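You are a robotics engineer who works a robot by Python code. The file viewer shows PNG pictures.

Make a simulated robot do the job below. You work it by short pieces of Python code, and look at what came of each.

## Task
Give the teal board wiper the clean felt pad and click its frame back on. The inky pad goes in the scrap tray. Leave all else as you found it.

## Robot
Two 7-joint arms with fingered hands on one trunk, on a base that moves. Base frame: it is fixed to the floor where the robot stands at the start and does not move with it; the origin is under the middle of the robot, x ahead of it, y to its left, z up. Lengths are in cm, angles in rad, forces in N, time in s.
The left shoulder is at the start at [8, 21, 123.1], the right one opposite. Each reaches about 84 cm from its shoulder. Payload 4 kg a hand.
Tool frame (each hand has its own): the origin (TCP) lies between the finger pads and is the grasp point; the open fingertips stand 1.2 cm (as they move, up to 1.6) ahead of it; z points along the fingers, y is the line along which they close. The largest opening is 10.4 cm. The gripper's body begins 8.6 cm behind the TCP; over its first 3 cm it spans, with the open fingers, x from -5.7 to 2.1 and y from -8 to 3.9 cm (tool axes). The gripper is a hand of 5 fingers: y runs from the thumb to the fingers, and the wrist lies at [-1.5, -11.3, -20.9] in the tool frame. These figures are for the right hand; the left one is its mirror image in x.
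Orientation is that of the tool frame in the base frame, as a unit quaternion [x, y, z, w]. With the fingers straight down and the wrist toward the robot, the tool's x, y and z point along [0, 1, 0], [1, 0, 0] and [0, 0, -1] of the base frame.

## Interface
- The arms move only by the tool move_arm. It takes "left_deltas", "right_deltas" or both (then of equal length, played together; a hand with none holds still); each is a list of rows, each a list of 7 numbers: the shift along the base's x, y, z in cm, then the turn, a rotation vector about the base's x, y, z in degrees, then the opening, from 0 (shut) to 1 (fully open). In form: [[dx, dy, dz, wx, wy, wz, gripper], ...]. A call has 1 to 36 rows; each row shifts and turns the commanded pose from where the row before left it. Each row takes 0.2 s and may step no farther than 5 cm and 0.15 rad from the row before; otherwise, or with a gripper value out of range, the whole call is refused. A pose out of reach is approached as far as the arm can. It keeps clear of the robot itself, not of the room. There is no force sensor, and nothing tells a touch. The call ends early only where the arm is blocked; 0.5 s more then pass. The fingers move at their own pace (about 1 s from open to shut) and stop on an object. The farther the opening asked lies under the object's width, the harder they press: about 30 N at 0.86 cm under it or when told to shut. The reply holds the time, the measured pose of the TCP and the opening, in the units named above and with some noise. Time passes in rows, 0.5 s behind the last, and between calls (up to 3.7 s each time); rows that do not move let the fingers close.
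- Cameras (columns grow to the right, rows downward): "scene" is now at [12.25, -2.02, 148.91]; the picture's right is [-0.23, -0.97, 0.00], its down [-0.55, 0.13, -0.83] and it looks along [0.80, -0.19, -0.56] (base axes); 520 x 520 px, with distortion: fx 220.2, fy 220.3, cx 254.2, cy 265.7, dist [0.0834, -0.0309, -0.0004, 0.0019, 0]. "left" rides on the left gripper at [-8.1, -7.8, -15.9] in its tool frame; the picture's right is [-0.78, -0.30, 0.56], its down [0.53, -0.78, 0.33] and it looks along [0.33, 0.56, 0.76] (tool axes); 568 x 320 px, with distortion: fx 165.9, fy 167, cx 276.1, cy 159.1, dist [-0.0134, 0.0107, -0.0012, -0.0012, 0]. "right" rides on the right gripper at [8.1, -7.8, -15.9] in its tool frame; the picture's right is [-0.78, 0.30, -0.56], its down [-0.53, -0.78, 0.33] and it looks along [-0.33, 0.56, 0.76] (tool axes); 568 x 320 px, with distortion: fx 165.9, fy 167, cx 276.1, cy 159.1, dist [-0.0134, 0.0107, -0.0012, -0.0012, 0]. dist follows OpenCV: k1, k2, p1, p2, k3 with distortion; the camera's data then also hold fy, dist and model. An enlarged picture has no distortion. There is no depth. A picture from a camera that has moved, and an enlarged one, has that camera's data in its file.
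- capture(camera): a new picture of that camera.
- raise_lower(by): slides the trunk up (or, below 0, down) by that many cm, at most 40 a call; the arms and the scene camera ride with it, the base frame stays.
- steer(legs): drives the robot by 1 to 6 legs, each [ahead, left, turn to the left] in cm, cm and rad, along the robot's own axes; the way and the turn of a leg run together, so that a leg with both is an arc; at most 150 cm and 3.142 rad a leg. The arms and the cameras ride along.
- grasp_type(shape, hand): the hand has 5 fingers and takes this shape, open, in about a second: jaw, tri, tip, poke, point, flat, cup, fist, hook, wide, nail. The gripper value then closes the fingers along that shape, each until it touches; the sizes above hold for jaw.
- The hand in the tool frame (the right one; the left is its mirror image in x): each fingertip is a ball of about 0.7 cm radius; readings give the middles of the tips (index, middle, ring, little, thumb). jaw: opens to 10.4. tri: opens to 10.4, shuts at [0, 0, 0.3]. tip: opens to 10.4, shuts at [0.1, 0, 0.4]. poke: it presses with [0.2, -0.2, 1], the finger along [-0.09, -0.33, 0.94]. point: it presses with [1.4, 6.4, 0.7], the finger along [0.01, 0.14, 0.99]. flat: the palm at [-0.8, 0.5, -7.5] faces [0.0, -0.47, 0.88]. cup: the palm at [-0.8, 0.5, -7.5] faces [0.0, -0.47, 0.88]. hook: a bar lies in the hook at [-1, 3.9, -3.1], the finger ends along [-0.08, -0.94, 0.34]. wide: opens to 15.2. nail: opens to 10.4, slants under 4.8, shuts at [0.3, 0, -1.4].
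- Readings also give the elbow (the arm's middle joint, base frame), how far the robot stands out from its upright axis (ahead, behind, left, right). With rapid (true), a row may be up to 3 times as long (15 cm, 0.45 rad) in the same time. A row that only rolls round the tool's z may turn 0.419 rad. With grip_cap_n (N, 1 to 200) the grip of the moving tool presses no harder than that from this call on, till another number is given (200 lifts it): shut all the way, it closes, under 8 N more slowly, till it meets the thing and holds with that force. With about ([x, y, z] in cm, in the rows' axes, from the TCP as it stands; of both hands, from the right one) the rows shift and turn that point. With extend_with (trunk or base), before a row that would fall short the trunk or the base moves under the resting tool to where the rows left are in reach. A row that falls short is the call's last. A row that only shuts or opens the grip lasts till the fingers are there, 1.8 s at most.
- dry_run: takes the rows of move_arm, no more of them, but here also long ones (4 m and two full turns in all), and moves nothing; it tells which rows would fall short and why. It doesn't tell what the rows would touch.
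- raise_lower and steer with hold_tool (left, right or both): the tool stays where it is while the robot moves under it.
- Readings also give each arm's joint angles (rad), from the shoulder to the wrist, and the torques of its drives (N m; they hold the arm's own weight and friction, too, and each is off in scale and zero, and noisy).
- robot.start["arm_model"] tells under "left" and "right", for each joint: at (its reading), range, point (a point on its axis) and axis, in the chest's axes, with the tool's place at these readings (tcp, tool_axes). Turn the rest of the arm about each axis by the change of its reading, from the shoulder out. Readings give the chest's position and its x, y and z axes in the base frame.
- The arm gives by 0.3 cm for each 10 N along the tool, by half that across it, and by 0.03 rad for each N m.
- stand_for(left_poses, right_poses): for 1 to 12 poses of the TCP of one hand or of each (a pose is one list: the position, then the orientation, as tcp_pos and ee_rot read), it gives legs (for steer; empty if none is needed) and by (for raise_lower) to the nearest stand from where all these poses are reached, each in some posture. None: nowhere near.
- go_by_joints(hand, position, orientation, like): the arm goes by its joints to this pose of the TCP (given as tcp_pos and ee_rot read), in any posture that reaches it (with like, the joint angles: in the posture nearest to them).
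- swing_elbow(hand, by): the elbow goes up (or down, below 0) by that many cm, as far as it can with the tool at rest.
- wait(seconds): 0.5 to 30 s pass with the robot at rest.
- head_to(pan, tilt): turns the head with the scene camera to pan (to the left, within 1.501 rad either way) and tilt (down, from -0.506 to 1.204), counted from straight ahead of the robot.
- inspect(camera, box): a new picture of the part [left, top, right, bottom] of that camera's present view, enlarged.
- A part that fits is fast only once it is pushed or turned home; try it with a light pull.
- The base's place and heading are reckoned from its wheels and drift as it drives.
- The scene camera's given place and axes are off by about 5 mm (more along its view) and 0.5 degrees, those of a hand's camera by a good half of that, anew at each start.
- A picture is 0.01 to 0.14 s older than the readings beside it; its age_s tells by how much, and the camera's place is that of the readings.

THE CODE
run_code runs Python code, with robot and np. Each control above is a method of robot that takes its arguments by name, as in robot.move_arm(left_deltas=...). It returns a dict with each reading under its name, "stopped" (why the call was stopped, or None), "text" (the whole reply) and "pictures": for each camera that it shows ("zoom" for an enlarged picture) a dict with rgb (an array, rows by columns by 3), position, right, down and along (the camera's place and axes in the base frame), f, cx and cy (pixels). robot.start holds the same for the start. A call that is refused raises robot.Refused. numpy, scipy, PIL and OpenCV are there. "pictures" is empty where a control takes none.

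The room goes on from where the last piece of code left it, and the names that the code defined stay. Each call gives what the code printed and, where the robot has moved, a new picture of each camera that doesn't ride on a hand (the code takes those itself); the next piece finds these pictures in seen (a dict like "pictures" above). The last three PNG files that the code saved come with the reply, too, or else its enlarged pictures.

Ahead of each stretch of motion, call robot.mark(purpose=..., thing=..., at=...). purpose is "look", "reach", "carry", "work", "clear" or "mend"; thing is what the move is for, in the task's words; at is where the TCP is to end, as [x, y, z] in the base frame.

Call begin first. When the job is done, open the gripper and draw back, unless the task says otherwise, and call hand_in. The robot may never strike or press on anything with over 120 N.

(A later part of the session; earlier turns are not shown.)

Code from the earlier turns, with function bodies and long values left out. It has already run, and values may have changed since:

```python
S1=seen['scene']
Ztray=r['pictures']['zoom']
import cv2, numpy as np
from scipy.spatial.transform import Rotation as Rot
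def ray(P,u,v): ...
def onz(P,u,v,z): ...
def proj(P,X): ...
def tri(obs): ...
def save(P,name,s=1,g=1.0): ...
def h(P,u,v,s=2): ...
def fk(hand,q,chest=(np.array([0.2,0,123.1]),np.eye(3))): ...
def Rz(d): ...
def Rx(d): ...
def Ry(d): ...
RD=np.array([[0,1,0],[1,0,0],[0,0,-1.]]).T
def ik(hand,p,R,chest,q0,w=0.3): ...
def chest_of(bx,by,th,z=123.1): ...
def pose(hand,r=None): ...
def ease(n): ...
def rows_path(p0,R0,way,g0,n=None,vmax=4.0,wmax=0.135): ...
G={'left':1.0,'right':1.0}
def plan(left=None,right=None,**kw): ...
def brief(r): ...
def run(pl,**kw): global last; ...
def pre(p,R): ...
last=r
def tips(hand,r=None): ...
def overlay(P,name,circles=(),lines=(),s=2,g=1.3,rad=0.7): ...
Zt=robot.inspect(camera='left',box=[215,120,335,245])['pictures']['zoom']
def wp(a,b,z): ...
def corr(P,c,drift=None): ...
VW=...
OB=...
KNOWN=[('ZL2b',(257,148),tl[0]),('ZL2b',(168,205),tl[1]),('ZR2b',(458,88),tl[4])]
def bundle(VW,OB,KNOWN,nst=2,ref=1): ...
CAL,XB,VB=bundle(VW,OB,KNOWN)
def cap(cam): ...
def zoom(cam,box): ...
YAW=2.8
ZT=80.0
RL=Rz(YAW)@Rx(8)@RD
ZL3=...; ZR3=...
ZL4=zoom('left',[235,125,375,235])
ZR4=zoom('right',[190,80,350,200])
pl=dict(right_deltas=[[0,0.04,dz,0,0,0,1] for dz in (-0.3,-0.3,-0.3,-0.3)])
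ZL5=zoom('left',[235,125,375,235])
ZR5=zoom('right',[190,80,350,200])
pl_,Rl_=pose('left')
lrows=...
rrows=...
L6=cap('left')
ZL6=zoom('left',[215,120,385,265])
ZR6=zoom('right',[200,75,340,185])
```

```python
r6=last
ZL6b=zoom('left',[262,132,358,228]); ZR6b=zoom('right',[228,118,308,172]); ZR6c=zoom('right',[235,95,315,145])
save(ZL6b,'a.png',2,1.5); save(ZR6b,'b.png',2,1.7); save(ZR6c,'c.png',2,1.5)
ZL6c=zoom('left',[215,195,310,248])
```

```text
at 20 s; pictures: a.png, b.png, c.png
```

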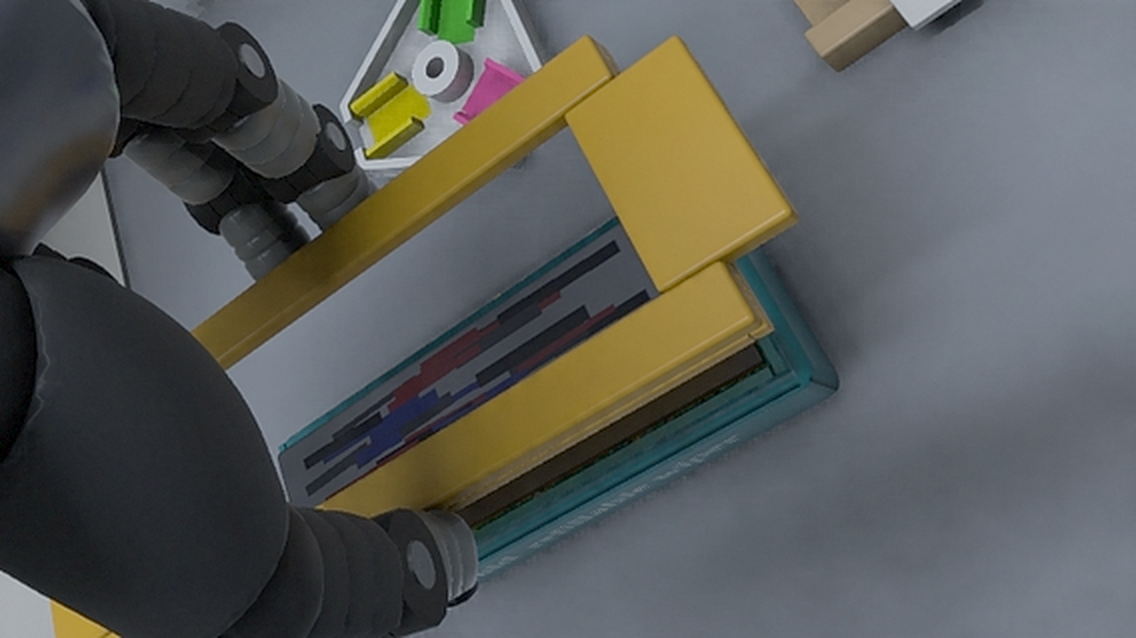

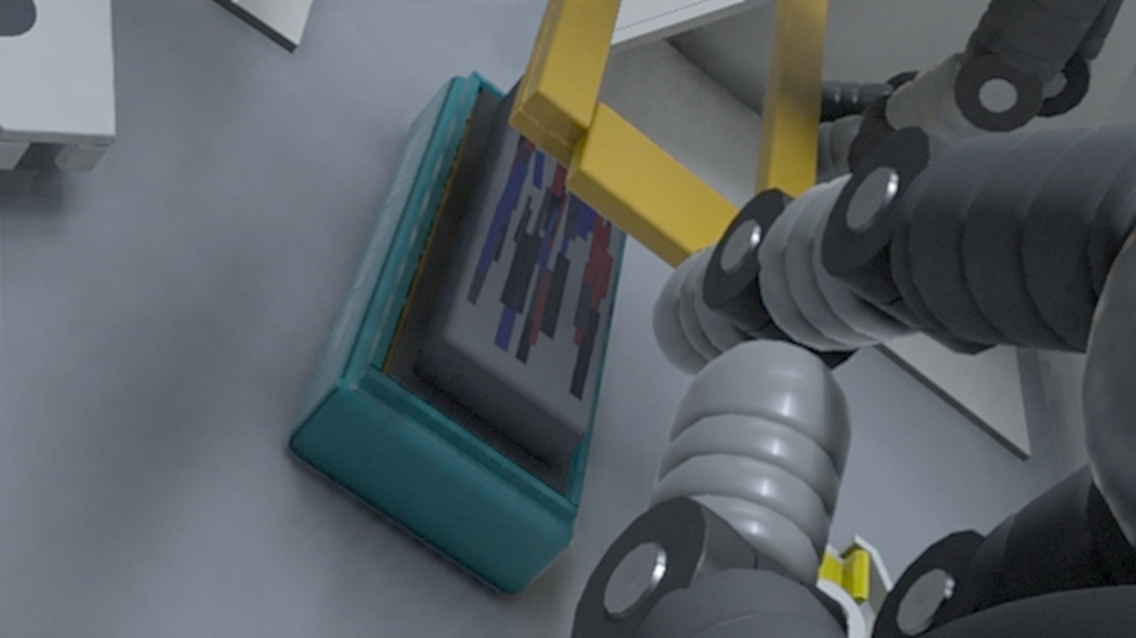

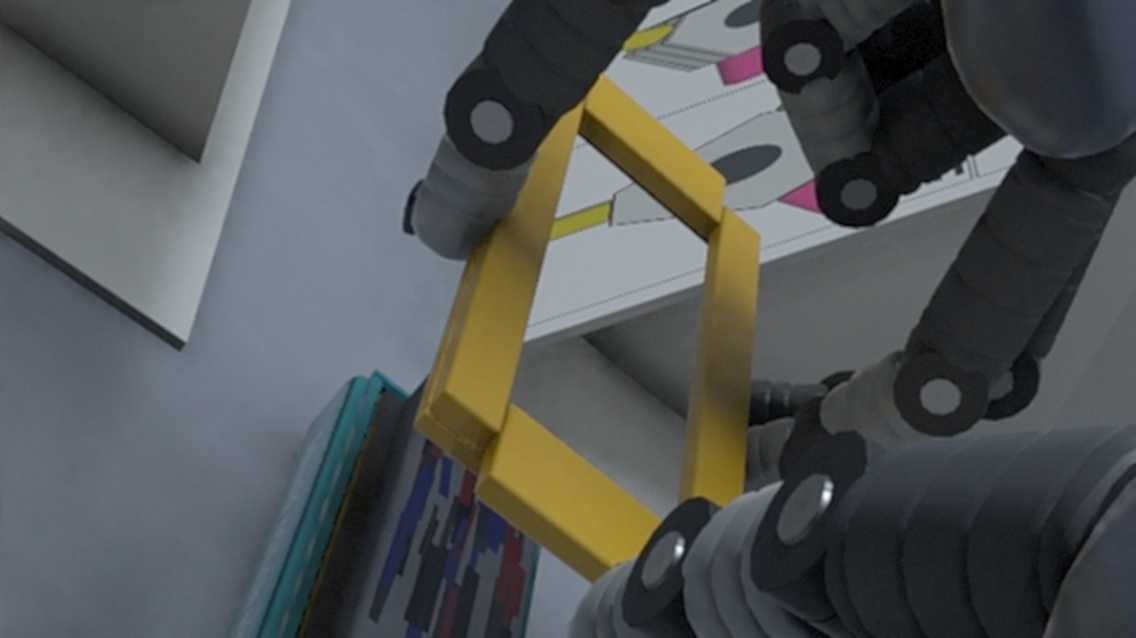

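```python
q={'m2':[h(ZL6b,618,246),h(ZR6b,575,396)],'m4':[h(ZL6b,648,295),h(ZR6b,521,360)],
'bodyNR':[h(ZL6b,838,389),h(ZR6b,289,445)],'bodyNRtop':[h(ZL6b,809,381),h(ZR6b,346,378)],
'rimNR':[h(ZL6b,788,373),h(ZR6b,372,364)],
'hub':[h(ZL6b,435,67),h(Zt,637,138)],
'f railNRtop':[h(ZL6b,753,322),h(ZR6c,441,385)],'f skirtNR':[h(ZL6b,775,330),h(ZR6c,415,424)],
'f tabRnear':[h(ZL6b,791,212),h(ZR6c,486,477)],'f win NR':[h(ZL6b,659,290),h(ZR6c,512,402)],
'f tabLnear':[h(ZL6,275,489),h(ZR6c,603,74)]}
for k,v in q.items(): print(k,*tri(v))
for n,uv in dict(m1=(471,302),m2=(575,396),m3=(501,348),m4=(521,360)).items(): print(n,onz(*h(ZR6b,*uv),83.62),XB[n])
print('m6',onz(*h(ZL6b,306,463),83.62),XB['m6'],'m2',onz(*h(ZL6b,618,246),83.62))
print('body FR',onz(*h(ZR6b,513,595),80.1),'rim NL',onz(*h(ZR6b,474,71),82.45),'rim FR',onz(*h(ZR6b,578,508),82.45),'rim FL',onz(*h(ZL6b,279,446),82.45))
```

```text
m2 [89.   23.86 83.97] [0.01, 0.01]
m4 [87.71 23.72 83.99] [0.01, 0.01]
bodyNR [85.22 22.09 80.49] [0.01, 0.01]
bodyNRtop [85.14 22.03 82.49] [0.03, 0.03]
rimNR [85.35 22.2  82.95] [0.04, 0.04]
hub [95.16 25.77 85.07] [0.1, 0.1]
f railNRtop [84.12 20.35 90.08] [0.03, 0.03]
f skirtNR [84.16 20.34 89.34] [0.01, 0.01]
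f tabRnear [85.27 19.23 89.91] [0.04, 0.04]
f win NR [85.19 21.33 90.13] [0.01, 0.01]
f tabLnear [84.61 35.35 90.83] [0.08, 0.08]
m1 [86.53 24.99 83.62] [86.46 24.81 83.65]
m2 [89.18 24.46 83.62] [89.15 24.34 83.6 ]
m3 [87.41 24.26 83.62] [87.35 24.11 83.63]
m4 [87.88 24.34 83.62] [87.84 24.18 83.61]
m6 [88.56 34.   83.62] [88.4  34.38 83.6 ] m2 [89.16 23.99 83.62]
body FR [90.64 22.74 80.1 ] rim NL [85.03 35.95 82.45] rim FR [90.4  23.08 82.45] rim FL [89.92 35.76 82.45]
at 20 s; pictures: none, as the robot has not moved
```

```python
S1c=corr(S1,CAL['scene'],[-0.73,-0.04,0]); S2c=corr(seen['scene'],CAL['scene'])
Ztc=corr(Ztray,CAL['scene'],[-0.73,-0.04,0])
Zt2=zoom('scene',[100,215,190,305]); save(Zt2,'a.png',2,1.6)
Zd=zoom('scene',[0,170,200,370]); save(Zd,'b.png',2,1.8)
for n,(u,v) in dict(tNL=(110,290),tNR=(181,313),tFR=(334,215),tFL=(269,196)).items(): print(n,onz(Ztc,u,v,ZT+1.8))
print('handle',tri([(S1c,22,231),(S2c,52,234)]),'plate top',tri([(S1c,12,209),(S2c,46,211)]))
def seg(a,b,r,n=None):
    n=n or max(2,int(np.linalg.norm(np.array(a)-b)/1.5)+1)
    return [np.r_[np.array(a)+(np.array(b)-a)*t,r] for t in np.linspace(0,1,n)]
def hand_spheres(hand,p,R,held=None):
    s=1 if hand=='right' else -1
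    T=lambda x,y,z:p+R@np.array([s*x,y,z])
    S=seg(T(-1.5,-11.3,-20.9),T(-1.5,-5.5,-13.2),3.9)+[np.r_[T(-1.5,-11.3,-20.9),5.0]]
    for x in (0.3,-1.7,-3.8): S+=seg(T(x,-3.5,-11.3),T(x,2.5,-7.8),2.0)
    for x in (0.9,-0.9): S+=seg(T(x,3,-7.5),T(x,5.3,-3),1.0)+seg(T(x,5.3,-3),T(x,4.2,0.4),.8)
    for x in (-2.6,-4): S+=seg(T(x,3,-7.5),T(x,1,-3.7),1.0)
    S+=seg(T(0.5,-2,-8.5),T(0,-4.6,-4),1.5)+seg(T(0,-4.6,-4),T(0,-4.2,.3),.9)
    S+=[np.r_[T(8.4,-8.3,-16.6),2.5]]+seg(T(8.4,-8.3,-16.6),T(1,-9.5,-18.5),1.0)
    if held=='frame':
        for y in (-1.9,1.9): S+=seg(p+R@[-7.6,y,.5],p+R@[8.8,y,.5],1.1)
    if held=='pad':
        for y in (-1.2,1.2): S+=seg(p+R@[-2.2,y,.8],p+R@[9.7,y,.8],1.0)
    return np.array(S)
def arm_spheres(hand,q,chest,held=None):
    p,R,P,A=fk(hand,q,chest)
    S=seg(P[1],P[3],5.5)+[np.r_[P[3],6.0]]+seg(P[3],P[4],5)+seg(P[4],P[5],4.3)
    return np.vstack([S,hand_spheres(hand,p,R,held)])
def quad(a,b,c,d,n=30):
    a,b,c,d=map(lambda x:np.array(x,float),(a,b,c,d)); t=np.linspace(0,1,n)
    return np.array([(a*(1-u)+b*u)*(1-v)+(d*(1-u)+c*u)*v for u in t for v in t])
from scipy.spatial import cKDTree
ENV={'sheet1':quad((62,33.7,80),(56.7,76,80),(72.5,78.3,106.5),(76.8,35.1,106.7),45),
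     'sheet2':quad((87,42.5,80),(85,85.5,80),(100.7,86.5,106.3),(101.8,43.6,106.3)),
     'strut':quad((65,40,80),(80,41,80),(74,40.5,100),(72,40.3,98),15),
     'desk':quad((57.5,-30,80),(52.7,117.7,80),(103,119.5,80),(108,-29,80),90),
     'wallL':quad((-40,114.5,20),(105,119.7,20),(105,119.7,160),(-40,114.5,160),60),
     'wallF':quad((108.5,-30,80),(103.5,120,80),(103.5,120,160),(108.5,-30,160),50)}
TREE={k:cKDTree(v) for k,v in ENV.items()}
def chest_now(r=None):
    r=r or last; return np.array(r['chest position']),np.array(r['chest axes']).T
def simulate(pl,held={},q0=None,chest=None,start=None,verbose=True):
    chest=chest or chest_now(); st={}
    for k in ('left','right'):
        q=np.array(q0[k] if q0 else last[k+'_joint angles']); p,R=(start[k] if start else pose(k)); st[k]=[q,p.copy(),R.copy()]
    n=max(len(v) for v in pl.values()); out={}
    for i in range(n):
        S={}
        for k in st:
            if k+'_deltas' in pl:
                row=np.array(pl[k+'_deltas'][i]); st[k][1]=st[k][1]+row[:3]; st[k][2]=Rot.from_rotvec(np.radians(row[3:6])).as_matrix()@st[k][2]
                st[k][0],e=ik(k,st[k][1],st[k][2],chest,st[k][0])
                if e>0.3 and verbose: print('ik err',k,i,round(e,2))
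            S[k]=arm_spheres(k,st[k][0],chest,held.get(k))
            for nme,T in TREE.items():
                d=(T.query(S[k][:,:3])[0]-S[k][:,3]); j=d.argmin()
                if d[j]<out.get((k,nme),(99,))[0]: out[(k,nme)]=(round(d[j],1),i,S[k][j,:3].round(0))
        D=np.linalg.norm(S['left'][:,None,:3]-S['right'][None,:,:3],axis=2)-S['left'][:,None,3]-S['right'][None,:,3]
        if D.min()<out.get('hands',(99,))[0]: a,b=np.unravel_index(D.argmin(),D.shape); out['hands']=(round(D.min(),1),i,S['left'][a,:3].round(0),S['right'][b,:3].round(0))
    if verbose:
        for k,v in out.items():
            if v[0]<12: print(k,v)
        for k in st: print(k,'q',st[k][0],'elbow',fk(k,st[k][0],chest)[2][3])
    return st
def r2w(p,R=None,b=None):
    b=b if b is not None else last['robot x, y, heading']; Z=Rz(np.degrees(b[2]))
    P=Z@np.array(p,float)+[b[0],b[1],0]
    return P if R is None else (P,Z@R)
Lpark=r2w([34,26,92],Rx(4)@RD); print(Lpark[0])
WC=np.array([87.7,29.3,0])
RQ=Rz(YAW)@Rx(4)@RD
pQ=wp(0,-3.6,83.72)
pr_,Rr_=pose('right')
pl=plan(left=[([79,21.5,94],RL,.35),([66,21,95],Rz(5)@RL,.35),([58,28,94],Rz(12)@RL,.35),(*Lpark,.35)],
        right=[(pr_+[-0.5,0.5,1],Rz(-22)@Rr_,0.9),([86.5,9,92],Rz(25)@Rx(5)@Ry(-4)@RD,0.7),([86.8,19,91],RQ,0.6),(pQ+[0,-0.4,3],RQ,0.55)])
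print(len(pl['left_deltas']),robot.dry_run(**pl)['text'])
st=simulate(pl,{'left':'frame'})
```

```text
tNL [ 57.51 113.02  81.8 ]
tNR [ 57.98 104.71  81.8 ]
tFR [ 74.47 105.37  81.8 ]
tFL [ 74.12 113.51  81.8 ]
handle (array([ 40.32, 115.27, 100.91]), [0.12, 0.12]) plate top (array([ 42.68, 118.04, 108.33]), [0.01, 0.01])
[56.53 37.89 92.  ]
20 every row is in reach
left fingertips at the last pose, as now bent (base frame): [[59.6, 38.0, 91.6], [59.0, 39.7, 91.7], [55.4, 39.7, 98.7], [54.9, 40.7, 99.4], [53.2, 36.6, 91.8]]
right fingertips at the last pose, as now bent (base frame): [[93.8, 27.0, 86.8], [87.1, 23.8, 92.4], [87.0, 22.2, 92.9], [86.9, 21.0, 93.2], [90.7, 26.9, 89.6]]
('left', 'sheet1') (np.float64(3.5), 8, array([71., 30., 96.]))
('left', 'sheet2') (np.float64(7.8), 0, array([88., 35., 91.]))
('left', 'strut') (np.float64(7.5), 19, array([62., 39., 95.]))
('left', 'desk') (np.float64(7.8), 0, array([85., 19., 89.]))
('right', 'sheet1') (np.float64(2.1), 19, array([ 79.,  32., 104.]))
('right', 'strut') (np.float64(8.1), 19, array([ 79.,  32., 104.]))
('right', 'desk') (np.float64(5.5), 19, array([92., 25., 86.]))
hands (np.float64(4.5), 3, array([85., 16., 91.]), array([87., 10., 93.]))
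left q [ 0.03 -0.23  0.28  2.39  0.17 -1.53 -0.25] elbow [26.37 20.7  94.38]
right q [-0.47  0.7  -0.19  1.1  -0.36 -1.35  0.96] elbow [60.98 -2.36 98.93]
at 20 s; pictures: scene, a.png, b.png
```

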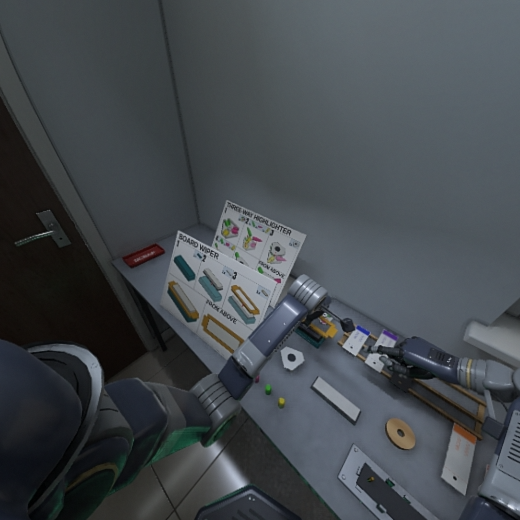

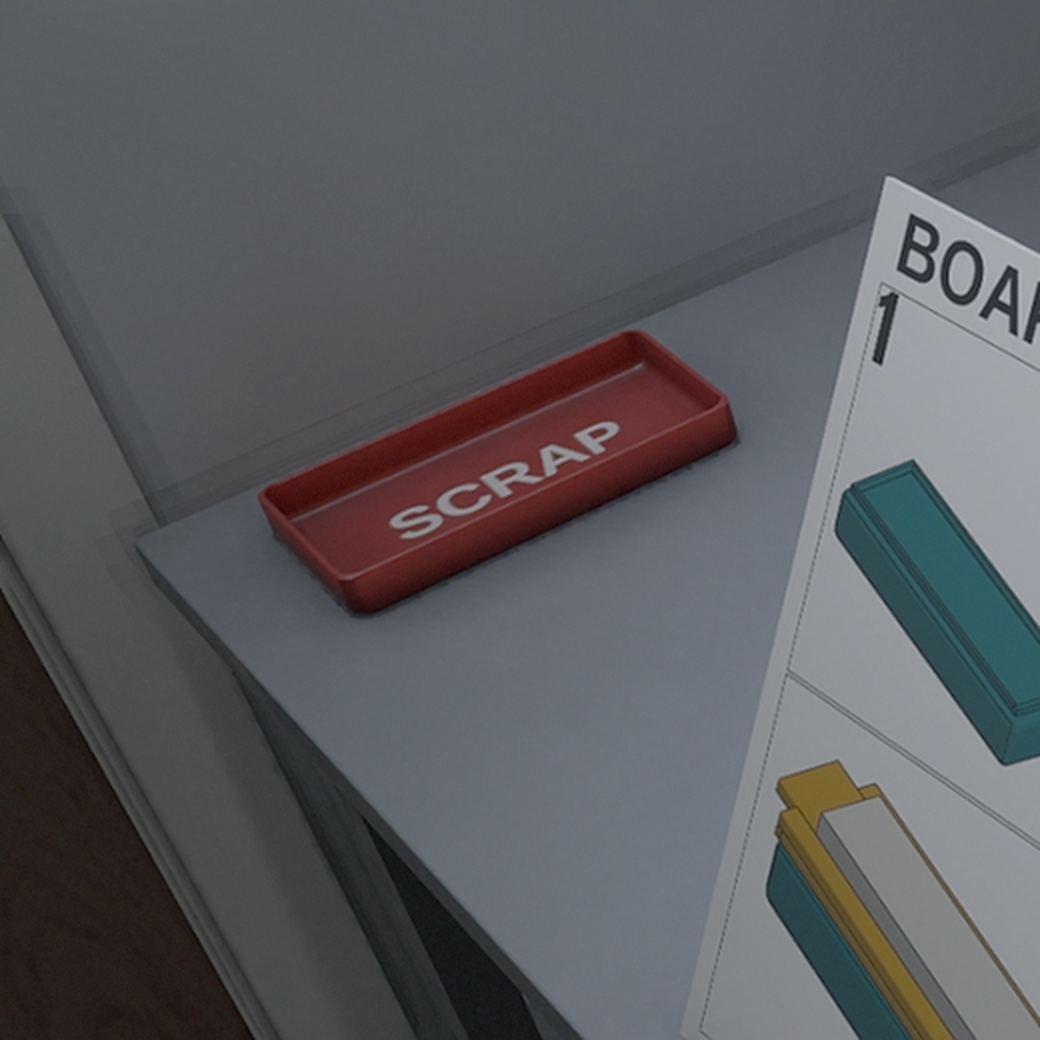

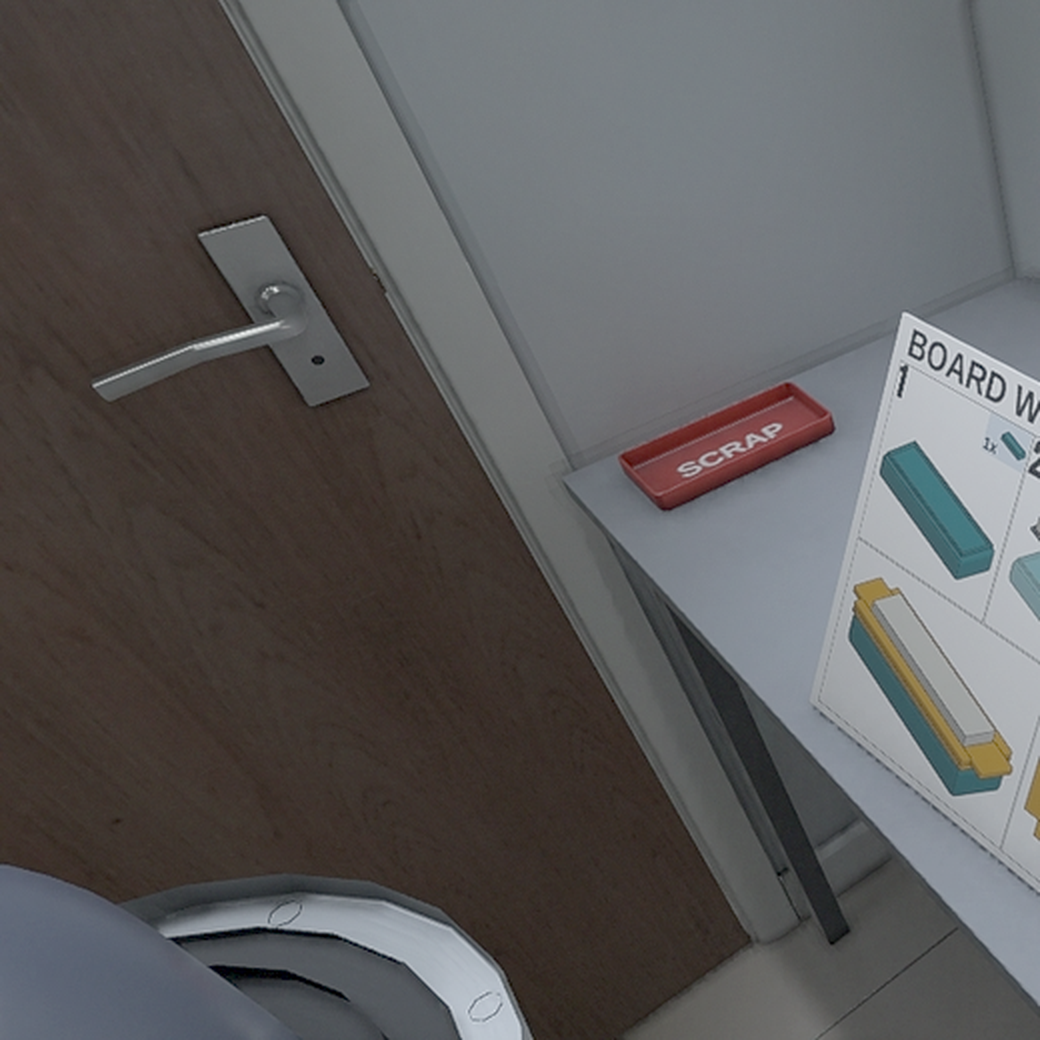

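```python
RQ=Rz(YAW)@Rx(5)@RD
pQ=wp(0,-3.9,83.72)
robot.mark(purpose="reach", thing="inky pad", at=[float(x) for x in pQ])
last=robot.grasp_type(shape='tri',hand='right'); G['right']=1.0
pr_,Rr_=pose('right')
pl=plan(left=[([79.5,21,94],RL,.35),([66,20,95],Rz(5)@RL,.35),([57.5,28,94],Rz(12)@RL,.35),(*Lpark,.35)],
        right=[(pr_+[-0.3,-0.5,1],Rz(-22)@Rr_,0.9),([86.5,8,91],Rz(25)@Rx(5)@Ry(-4)@RD,0.7),([87.3,18,89],RQ,0.6),(pQ+[0,-0.8,2.2],RQ,0.55)])
d=robot.dry_run(**pl)['text']; print(d)
st=simulate(pl,{'left':'frame'})
if 'every row is in reach' in d:
    r=run(pl); print(tips('right'))
    R7=cap('right'); L7=cap('left'); save(R7,'a.png',2,1.3); save(L7,'b.png',2,1.3)
    ZR7=zoom('right',[170,110,340,250]); save(ZR7,'c.png',2,1.5)
```

```text
every row is in reach
left fingertips at the last pose, as now bent (base frame): [[59.7, 38.0, 91.6], [59.0, 39.7, 91.7], [55.4, 39.7, 98.7], [55.0, 40.7, 99.4], [53.2, 36.6, 91.7]]
right fingertips at the last pose, as now bent (base frame): [[93.3, 25.7, 85.8], [93.1, 23.9, 85.6], [87.1, 21.6, 91.4], [87.0, 20.3, 91.9], [81.8, 24.2, 85.9]]
('left', 'sheet1') (np.float64(4.4), 8, array([71., 29., 96.]))
('left', 'sheet2') (np.float64(7.9), 0, array([88., 35., 91.]))
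('left', 'strut') (np.float64(7.5), 19, array([62., 39., 95.]))
('left', 'desk') (np.float64(7.8), 0, array([85., 19., 89.]))
('right', 'sheet1') (np.float64(3.0), 19, array([ 79.,  31., 103.]))
('right', 'strut') (np.float64(8.7), 19, array([ 79.,  31., 103.]))
('right', 'desk') (np.float64(4.6), 19, array([92., 24., 85.]))
hands (np.float64(4.8), 3, array([85., 15., 91.]), array([87.,  9., 93.]))
left q [ 0.02 -0.23  0.29  2.39  0.18 -1.53 -0.25] elbow [26.3  20.78 94.39]
right q [-0.45  0.66 -0.18  1.13 -0.35 -1.33  0.96] elbow [60.58 -3.21 98.29]
t 26.3 stopped None
left [56.5, 37.79, 92.0] [0.575, 0.818, 0.02, -0.029] w 4.33 elbow [25.98, 20.79, 94.22] 
   q [0.031, -0.232, 0.265, 2.402, 0.169, -1.531, -0.248] 
   tau [0.05, 2.11, 0.3, 5.17, 0.08, 0.93, 0.05] 
   tips [[-0.97, 2.92, 0.43], [0.82, 3.04, 0.42], [2.45, -0.43, -6.54], [3.7, -0.48, -7.13], [-0.08, -3.5, 0.36]]
right [87.58, 24.47, 86.12] [0.688, 0.725, 0.029, -0.032] w 5.75 elbow [60.74, -3.69, 98.27] 
   q [-0.44, 0.651, -0.197, 1.162, -0.342, -1.344, 0.949] 
   tau [-0.56, 12.04, -0.69, 4.83, -0.67, 0.43, 0.11] 
   tips [[0.88, 3.61, 0.45], [-0.86, 3.57, 0.4], [-2.53, -0.68, -5.57], [-3.72, -0.81, -6.28], [-0.06, -3.6, 0.3]]
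base [33.51, 1.81, 0.35] chest [34.02, 2.05, 123.18] [64.7, 27.0, 31.4, 29.5]
[[91.14 25.57 85.74]
 [91.19 23.84 85.64]
 [87.07 21.44 91.45]
 [87.01 20.19 92.06]
 [83.99 24.25 85.82]]
at 26 s; pictures: scene, a.png, b.png, c.png
```

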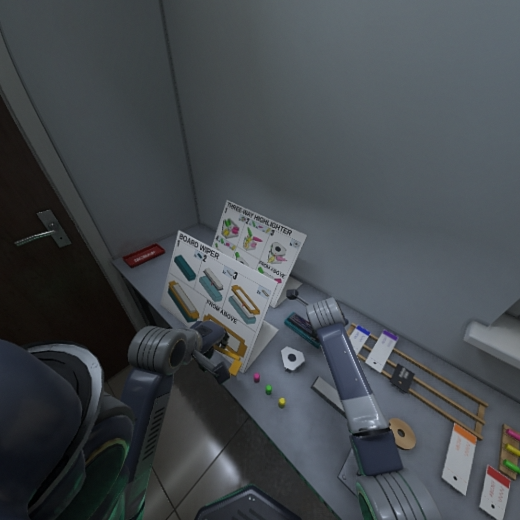

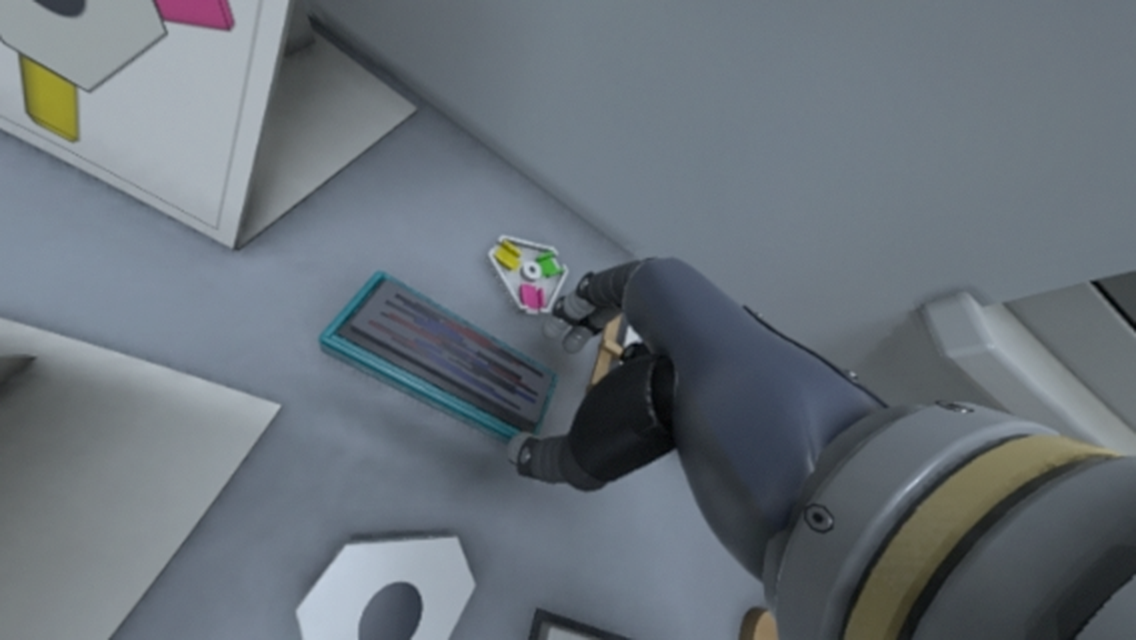

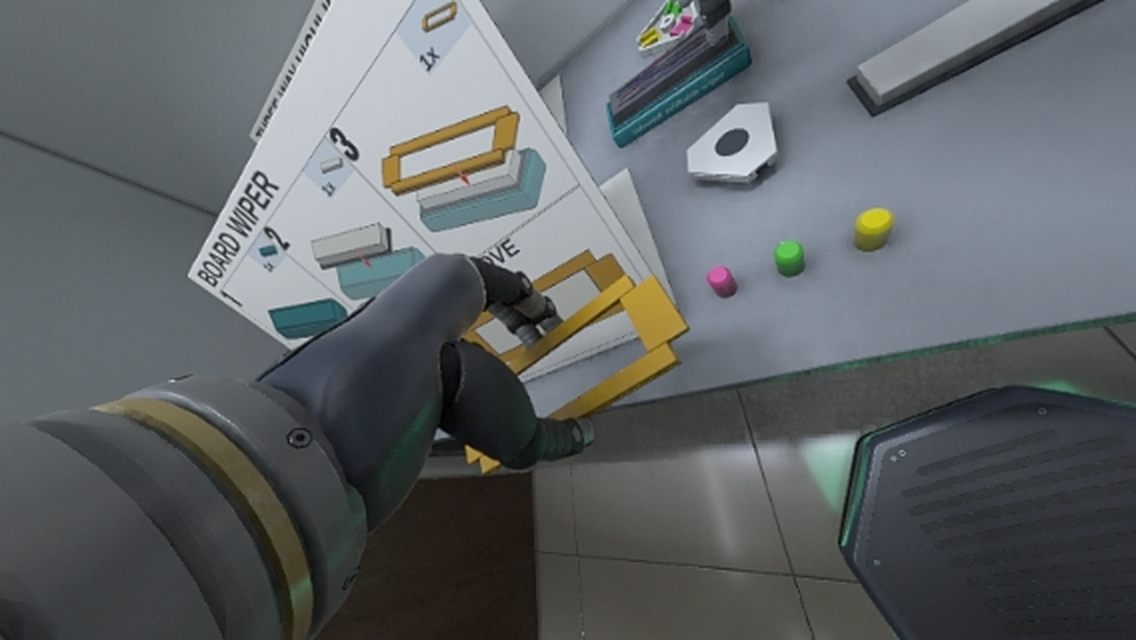

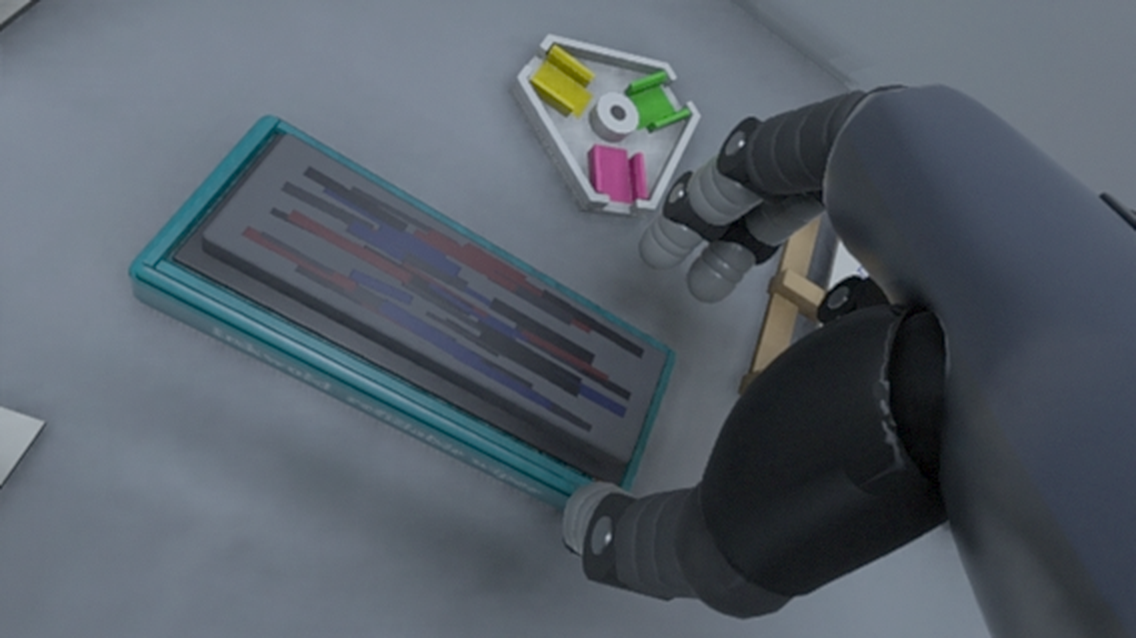

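```python
def raw(P,cam):
    # undo the mount correction
    c=CAL[cam]; A=np.stack([P['right'],P['down'],P['along']],1)@Rot.from_rotvec(c[3:6]).as_matrix().T
    Q=dict(P); Q['position']=P['position']-A@c[:3]; Q['right'],Q['down'],Q['along']=A.T; return Q
ZL7=zoom('left',[290,0,400,100]); save(ZL7,'a.png',2,1.5)
ZR7b=zoom('right',[150,125,295,228]); save(ZR7b,'b.png',2,1.6)
ZS7=zoom('scene',[265,285,352,372]); save(ZS7,'c.png',2,1.6)
```

```text
at 26 s; pictures: a.png, b.png, c.png
```

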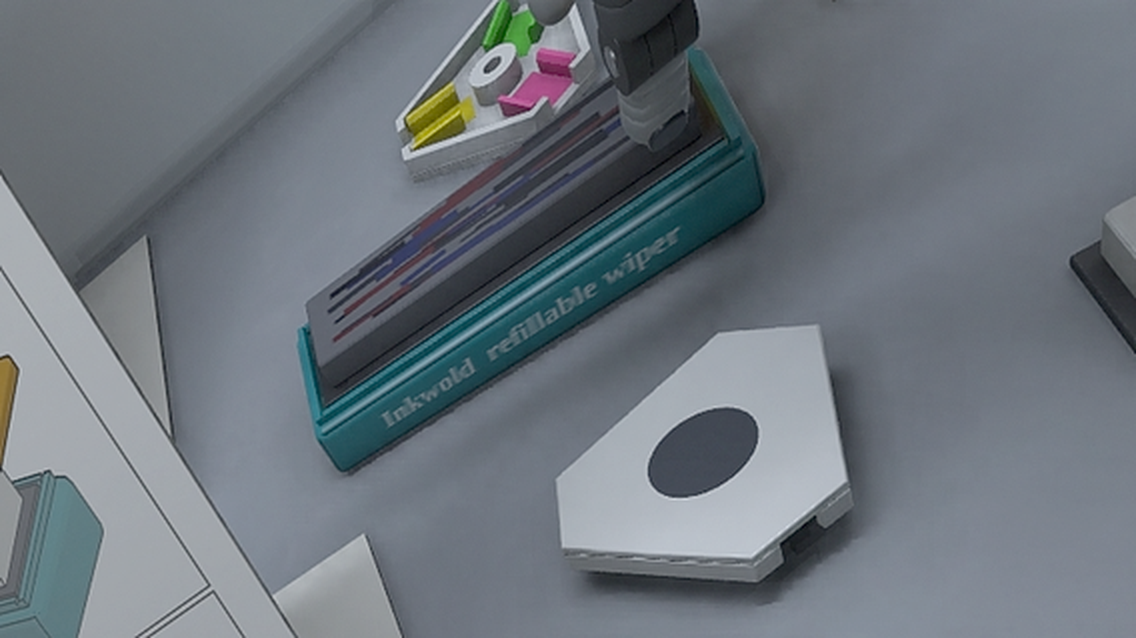

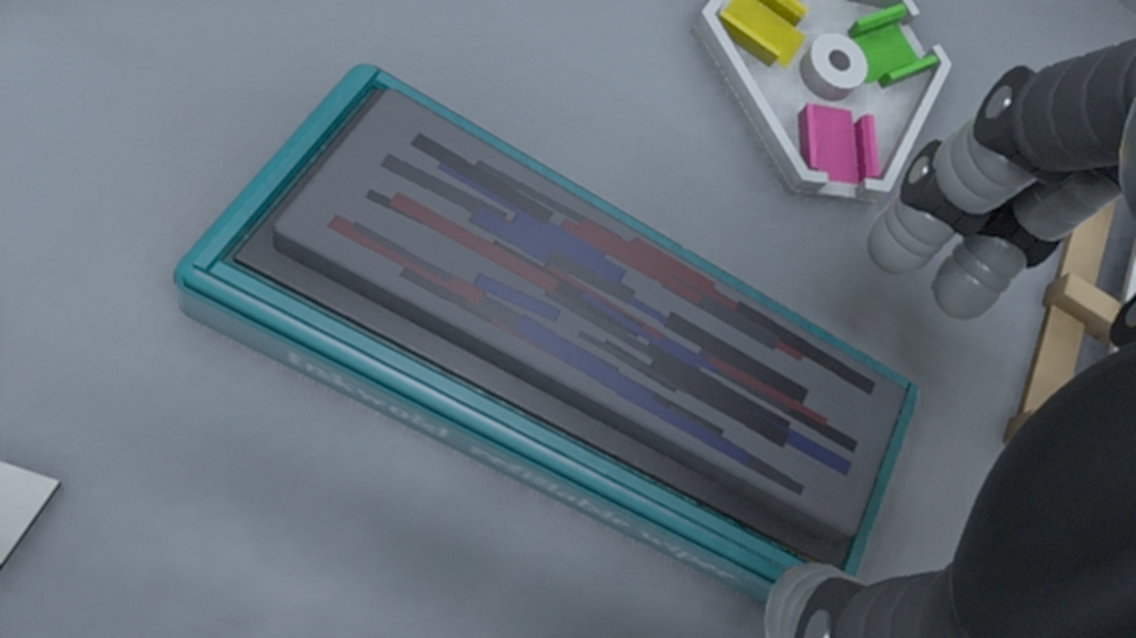

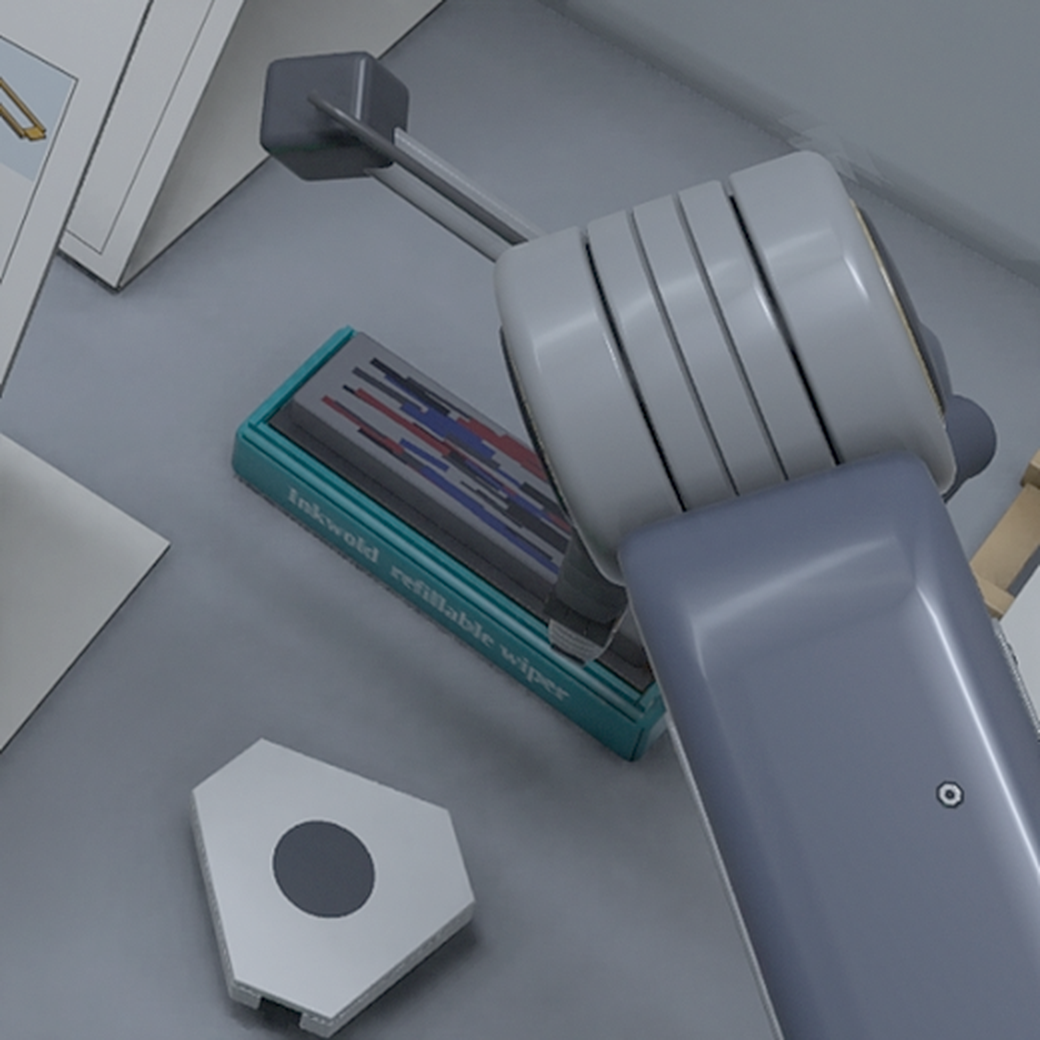

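```python
VW.update({'ZL6b':(raw(ZL6b,'left'),'left',1,'l6'),'ZL6':(raw(ZL6,'left'),'left',1,'l6'),'L6':(raw(L6,'left'),'left',1,'l6'),
 'ZR6b':(raw(ZR6b,'right'),'right',1,'r6'),'ZR6':(raw(ZR6,'right'),'right',1,'r6'),'ZR6c':(raw(ZR6c,'right'),'right',1,'r6'),
 'ZL7':(raw(ZL7,'left'),'left',1,'l7'),'L7':(raw(L7,'left'),'left',1,'l7'),'ZR7b':(raw(ZR7b,'right'),'right',1,'r7'),'R7':(raw(R7,'right'),'right',1,'r7'),'ZS7':(raw(ZS7,'scene'),'scene',1,'s7')})
OB['lid'].update({'ZL7':(703,452),'ZS7':(324,869),'ZR6':(262,241),'L6':(718,555)})
OB['hub'].update({'ZL7':(492,64),'ZR7b':(839,60),'ZL6b':(435,67)})
OB['foot'].update({'ZL7':(365,534),'ZR7b':(60,482),'ZS7':(171,543),'ZR6b':(295,48),'ZL6':(524,557)})
OB['pbFL'].update({'ZL7':(1071,259),'R7':(537,609),'L6':(856,467)})
OB['bluehole'].update({'L6':(738,234)})
OB['foot2']={'ZL7':(148,236),'R7':(417,108),'ZR6b':(1030,456),'ZL1':(63,51),'Z1':(226,50)}
OB.update({'n1':{'ZR7b':(801,489),'ZR6b':(471,302)},'n2':{'ZR7b':(873,387),'ZR6b':(575,396),'ZL6b':(618,246)},
 'n3':{'ZR7b':(849,468),'ZR6b':(501,348)},'n4':{'ZR7b':(855,445),'ZR6b':(521,360),'ZL6b':(648,295)},
 'n5':{'ZR7b':(331,220),'ZL7':(334,340),'ZS7':(324,398)},'n6':{'ZR7b':(415,138),'ZL6b':(306,463),'ZL7':(330,295),'ZS7':(372,360)},
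 'backNL':{'ZR7b':(233,260),'ZL7':(329,402),'ZS7':(270,422)},
 'rimNL':{'ZR7b':(194,264),'ZL7':(319,421),'ZS7':(242,426),'ZR6b':(474,71)},
 'b2NR':{'ZL6b':(838,389),'ZR6b':(289,445),'ZL7':(766,202),'ZS7':(634,761)}})
tr=tips('right')
KNOWN2=KNOWN+[('ZR7b',(900,240),tr[0]),('ZR7b',(965,285),tr[1])]
CAL0=CAL
CAL1,XB,VB=bundle(VW,OB,KNOWN2)
```

```text
m1 [86.5  24.82 83.64] []
m2 [89.18 24.35 83.58] []
m3 [87.39 24.12 83.61] []
m4 [87.88 24.2  83.6 ] []
m5 [86.31 34.52 83.56] []
m6 [88.42 34.36 83.58] []
skirtNR [85.24 22.27 82.09] []
railNRtop [85.26 22.27 82.82] []
tabLfar [89.02 37.64 82.88] []
railFL [90.08 36.48 82.93] []
railNL [84.58 36.11 82.95] []
bodyNR [85.33 22.4  80.11] [('Z1', [-4.0, 0.1]), ('Zs2', [-2.7, 1.4])]
lid [75.87 25.66 82.14] []
hub [98.17 27.8  81.08] []
bluehole [92.81 14.99 81.37] []
purplehole [93.12  8.   81.36] []
foot [81.44 35.48 80.09] []
screw [69.95  2.38 80.81] []
disc [80.67 -3.38 81.11] []
pbNR [74.49  4.71 80.11] [('Z1', [0.2, 4.1])]
pbFR [78.63  4.93 80.12] []
pbNL [73.82 17.24 80.12] []
pbFL [77.94 17.48 80.16] []
foot2 [106.4   43.63  80.06] []
n1 [86.5  24.65 83.66] []
n2 [89.13 24.11 83.67] []
n3 [87.36 23.91 83.67] []
n4 [87.83 23.98 83.68] []
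n5 [86.42 34.29 83.61] []
n6 [88.52 34.14 83.62] []
backNL [85.33 35.25 82.53] []
rimNL [85.   35.73 82.33] [('ZS7', [7.7, -2.9])]
b2NR [85.29 22.26 80.21] []
known [ 9.11 -0.14]
known [-1.21  2.69]
known [ 0.29 -6.81]
known [-2.28  0.76]
known [-0.61  1.38]
left [ 0.05  0.17 -0.49] [-0.05  0.12  0.11]
right [ 0.03 -0.04  0.46] [ 0.17 -0.18 -0.19]
scene [0.53 0.25 0.55] [ 0.25  0.1  -0.39]
[[-0.56 -0.05 -0.  ]
 [-0.   -0.    0.  ]] 57.226269216136934
at 26 s; pictures: none, as the robot has not moved
```

```python
CAL=CAL1
YAW=2.05; WC=np.array([87.71,29.16,0])
RQ=Rz(YAW)@Rx(4.5)@RD
pQ=wp(0,-3.7,83.72)
robot.mark(purpose="reach", thing="inky pad", at=[float(x) for x in pQ])
rows=rows_path(*pose('right'),[(pQ+[0,0,0.9],RQ,0.5),(pQ,RQ,0.48)],G['right'],n=5)+[[0,0,0,0,0,0,0.0]]
r=run(dict(right_deltas=rows),grip_cap_n=10); print(tips('right'))
r8=last
ZR8=zoom('right',[150,115,315,240]); save(ZR8,'a.png',2,1.6)
ZL8=zoom('left',[290,0,400,100]); save(ZL8,'b.png',2,1.5)
```

```text
t 29.3 stopped None
left [56.49, 37.81, 92.0] [0.575, 0.818, 0.02, -0.029] w 4.33 elbow [25.98, 20.79, 94.22] 
   q [0.031, -0.232, 0.265, 2.402, 0.169, -1.531, -0.25] 
   tau [-0.04, 1.8, 0.14, 5.17, 0.07, 0.94, 0.07] 
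   tips [[-0.97, 2.92, 0.43], [0.82, 3.04, 0.42], [2.45, -0.43, -6.54], [3.7, -0.48, -7.13], [-0.08, -3.5, 0.36]]
right [87.91, 25.44, 83.71] [0.693, 0.72, 0.027, -0.026] w 3.06 elbow [60.6, -2.68, 98.56] 
   q [-0.461, 0.67, -0.202, 1.051, -0.367, -1.279, 1.014] 
   tau [-0.46, 11.89, -0.63, 5.01, -0.7, 0.46, 0.14] 
   tips [[0.8, 2.01, 0.47], [-0.91, 2.25, 0.38], [-2.46, -0.66, -5.97], [-3.59, -0.68, -6.62], [0.13, -2.44, 0.22]]
base [33.51, 1.81, 0.35] chest [34.01, 2.06, 123.18] [64.6, 27.0, 31.5, 29.6]
[[89.89 26.35 83.31]
 [90.19 24.65 83.27]
 [87.34 22.52 89.48]
 [87.37 21.34 90.04]
 [85.47 25.49 83.49]]
at 29 s; pictures: scene, a.png, b.png
```

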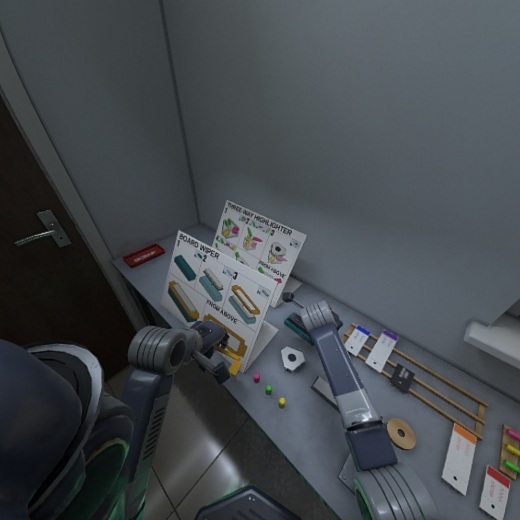

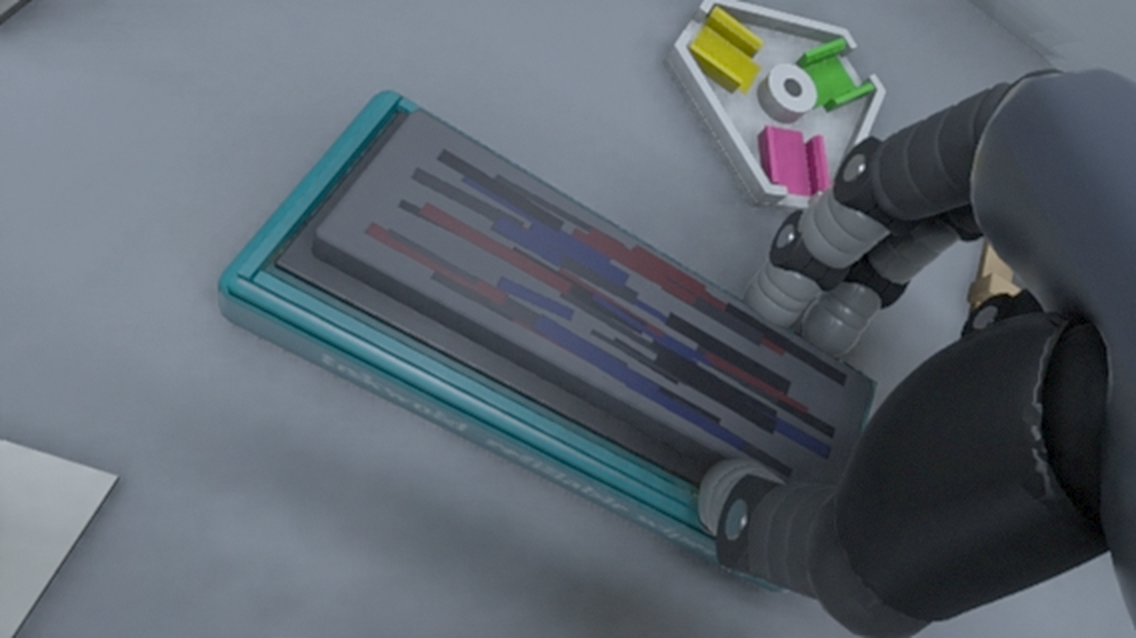

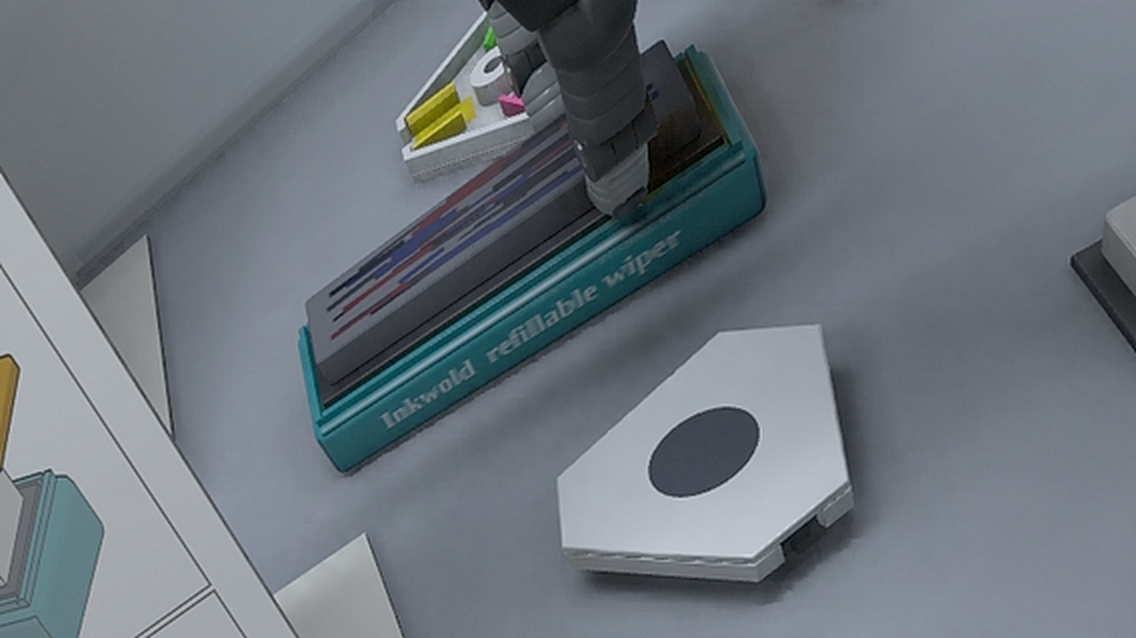

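```python
robot.mark(purpose="carry", thing="inky pad", at=[86.5,20,87.5])
p0,R0_=pose('right')
rows=[[0,0,0.3,0,0,0,0],[0,0,0.6,0,0,0,0],[0,-0.4,0.8,0,0,0,0],[-0.2,-1.3,0.8,0,0,0,0],[-0.5,-2,0.7,0,0,0,0],[-0.6,-1.6,0.5,0,0,0,0]]
r=run(dict(right_deltas=rows)); r9=last
R9=cap('right')
ZR9=zoom('right',[130,115,315,250]); save(ZR9,'a.png',2,1.6)
ZL9=zoom('left',[290,0,400,100]); save(ZL9,'b.png',2,1.5)
```

```text
t 31.1 stopped None
left [56.52, 37.82, 91.99] [0.575, 0.818, 0.02, -0.029] w 4.33 elbow [26.15, 20.84, 94.67] 
   q [0.031, -0.23, 0.265, 2.4, 0.169, -1.531, -0.25] 
   tau [-0.03, 1.82, 0.15, 5.1, 0.09, 0.97, 0.08] 
   tips [[-0.97, 2.92, 0.43], [0.82, 3.04, 0.42], [2.45, -0.43, -6.54], [3.7, -0.48, -7.13], [-0.08, -3.5, 0.36]]
right [86.71, 20.12, 87.31] [0.692, 0.721, 0.027, -0.026] w 2.96 elbow [58.78, -5.87, 96.38] 
   q [-0.391, 0.543, -0.187, 1.372, -0.349, -1.428, 0.874] 
   tau [-0.67, 9.97, -0.8, 4.99, -0.66, 0.44, 0.07] 
   tips [[0.81, 2.05, 0.37], [-0.88, 2.15, 0.35], [-2.5, -0.44, -6.66], [-3.73, -0.54, -6.96], [-0.04, -2.36, 0.31]]
base [33.51, 1.81, 0.35] chest [34.03, 2.07, 123.18] [61.5, 27.0, 31.5, 29.3]
at 31 s; pictures: scene, a.png, b.png
```

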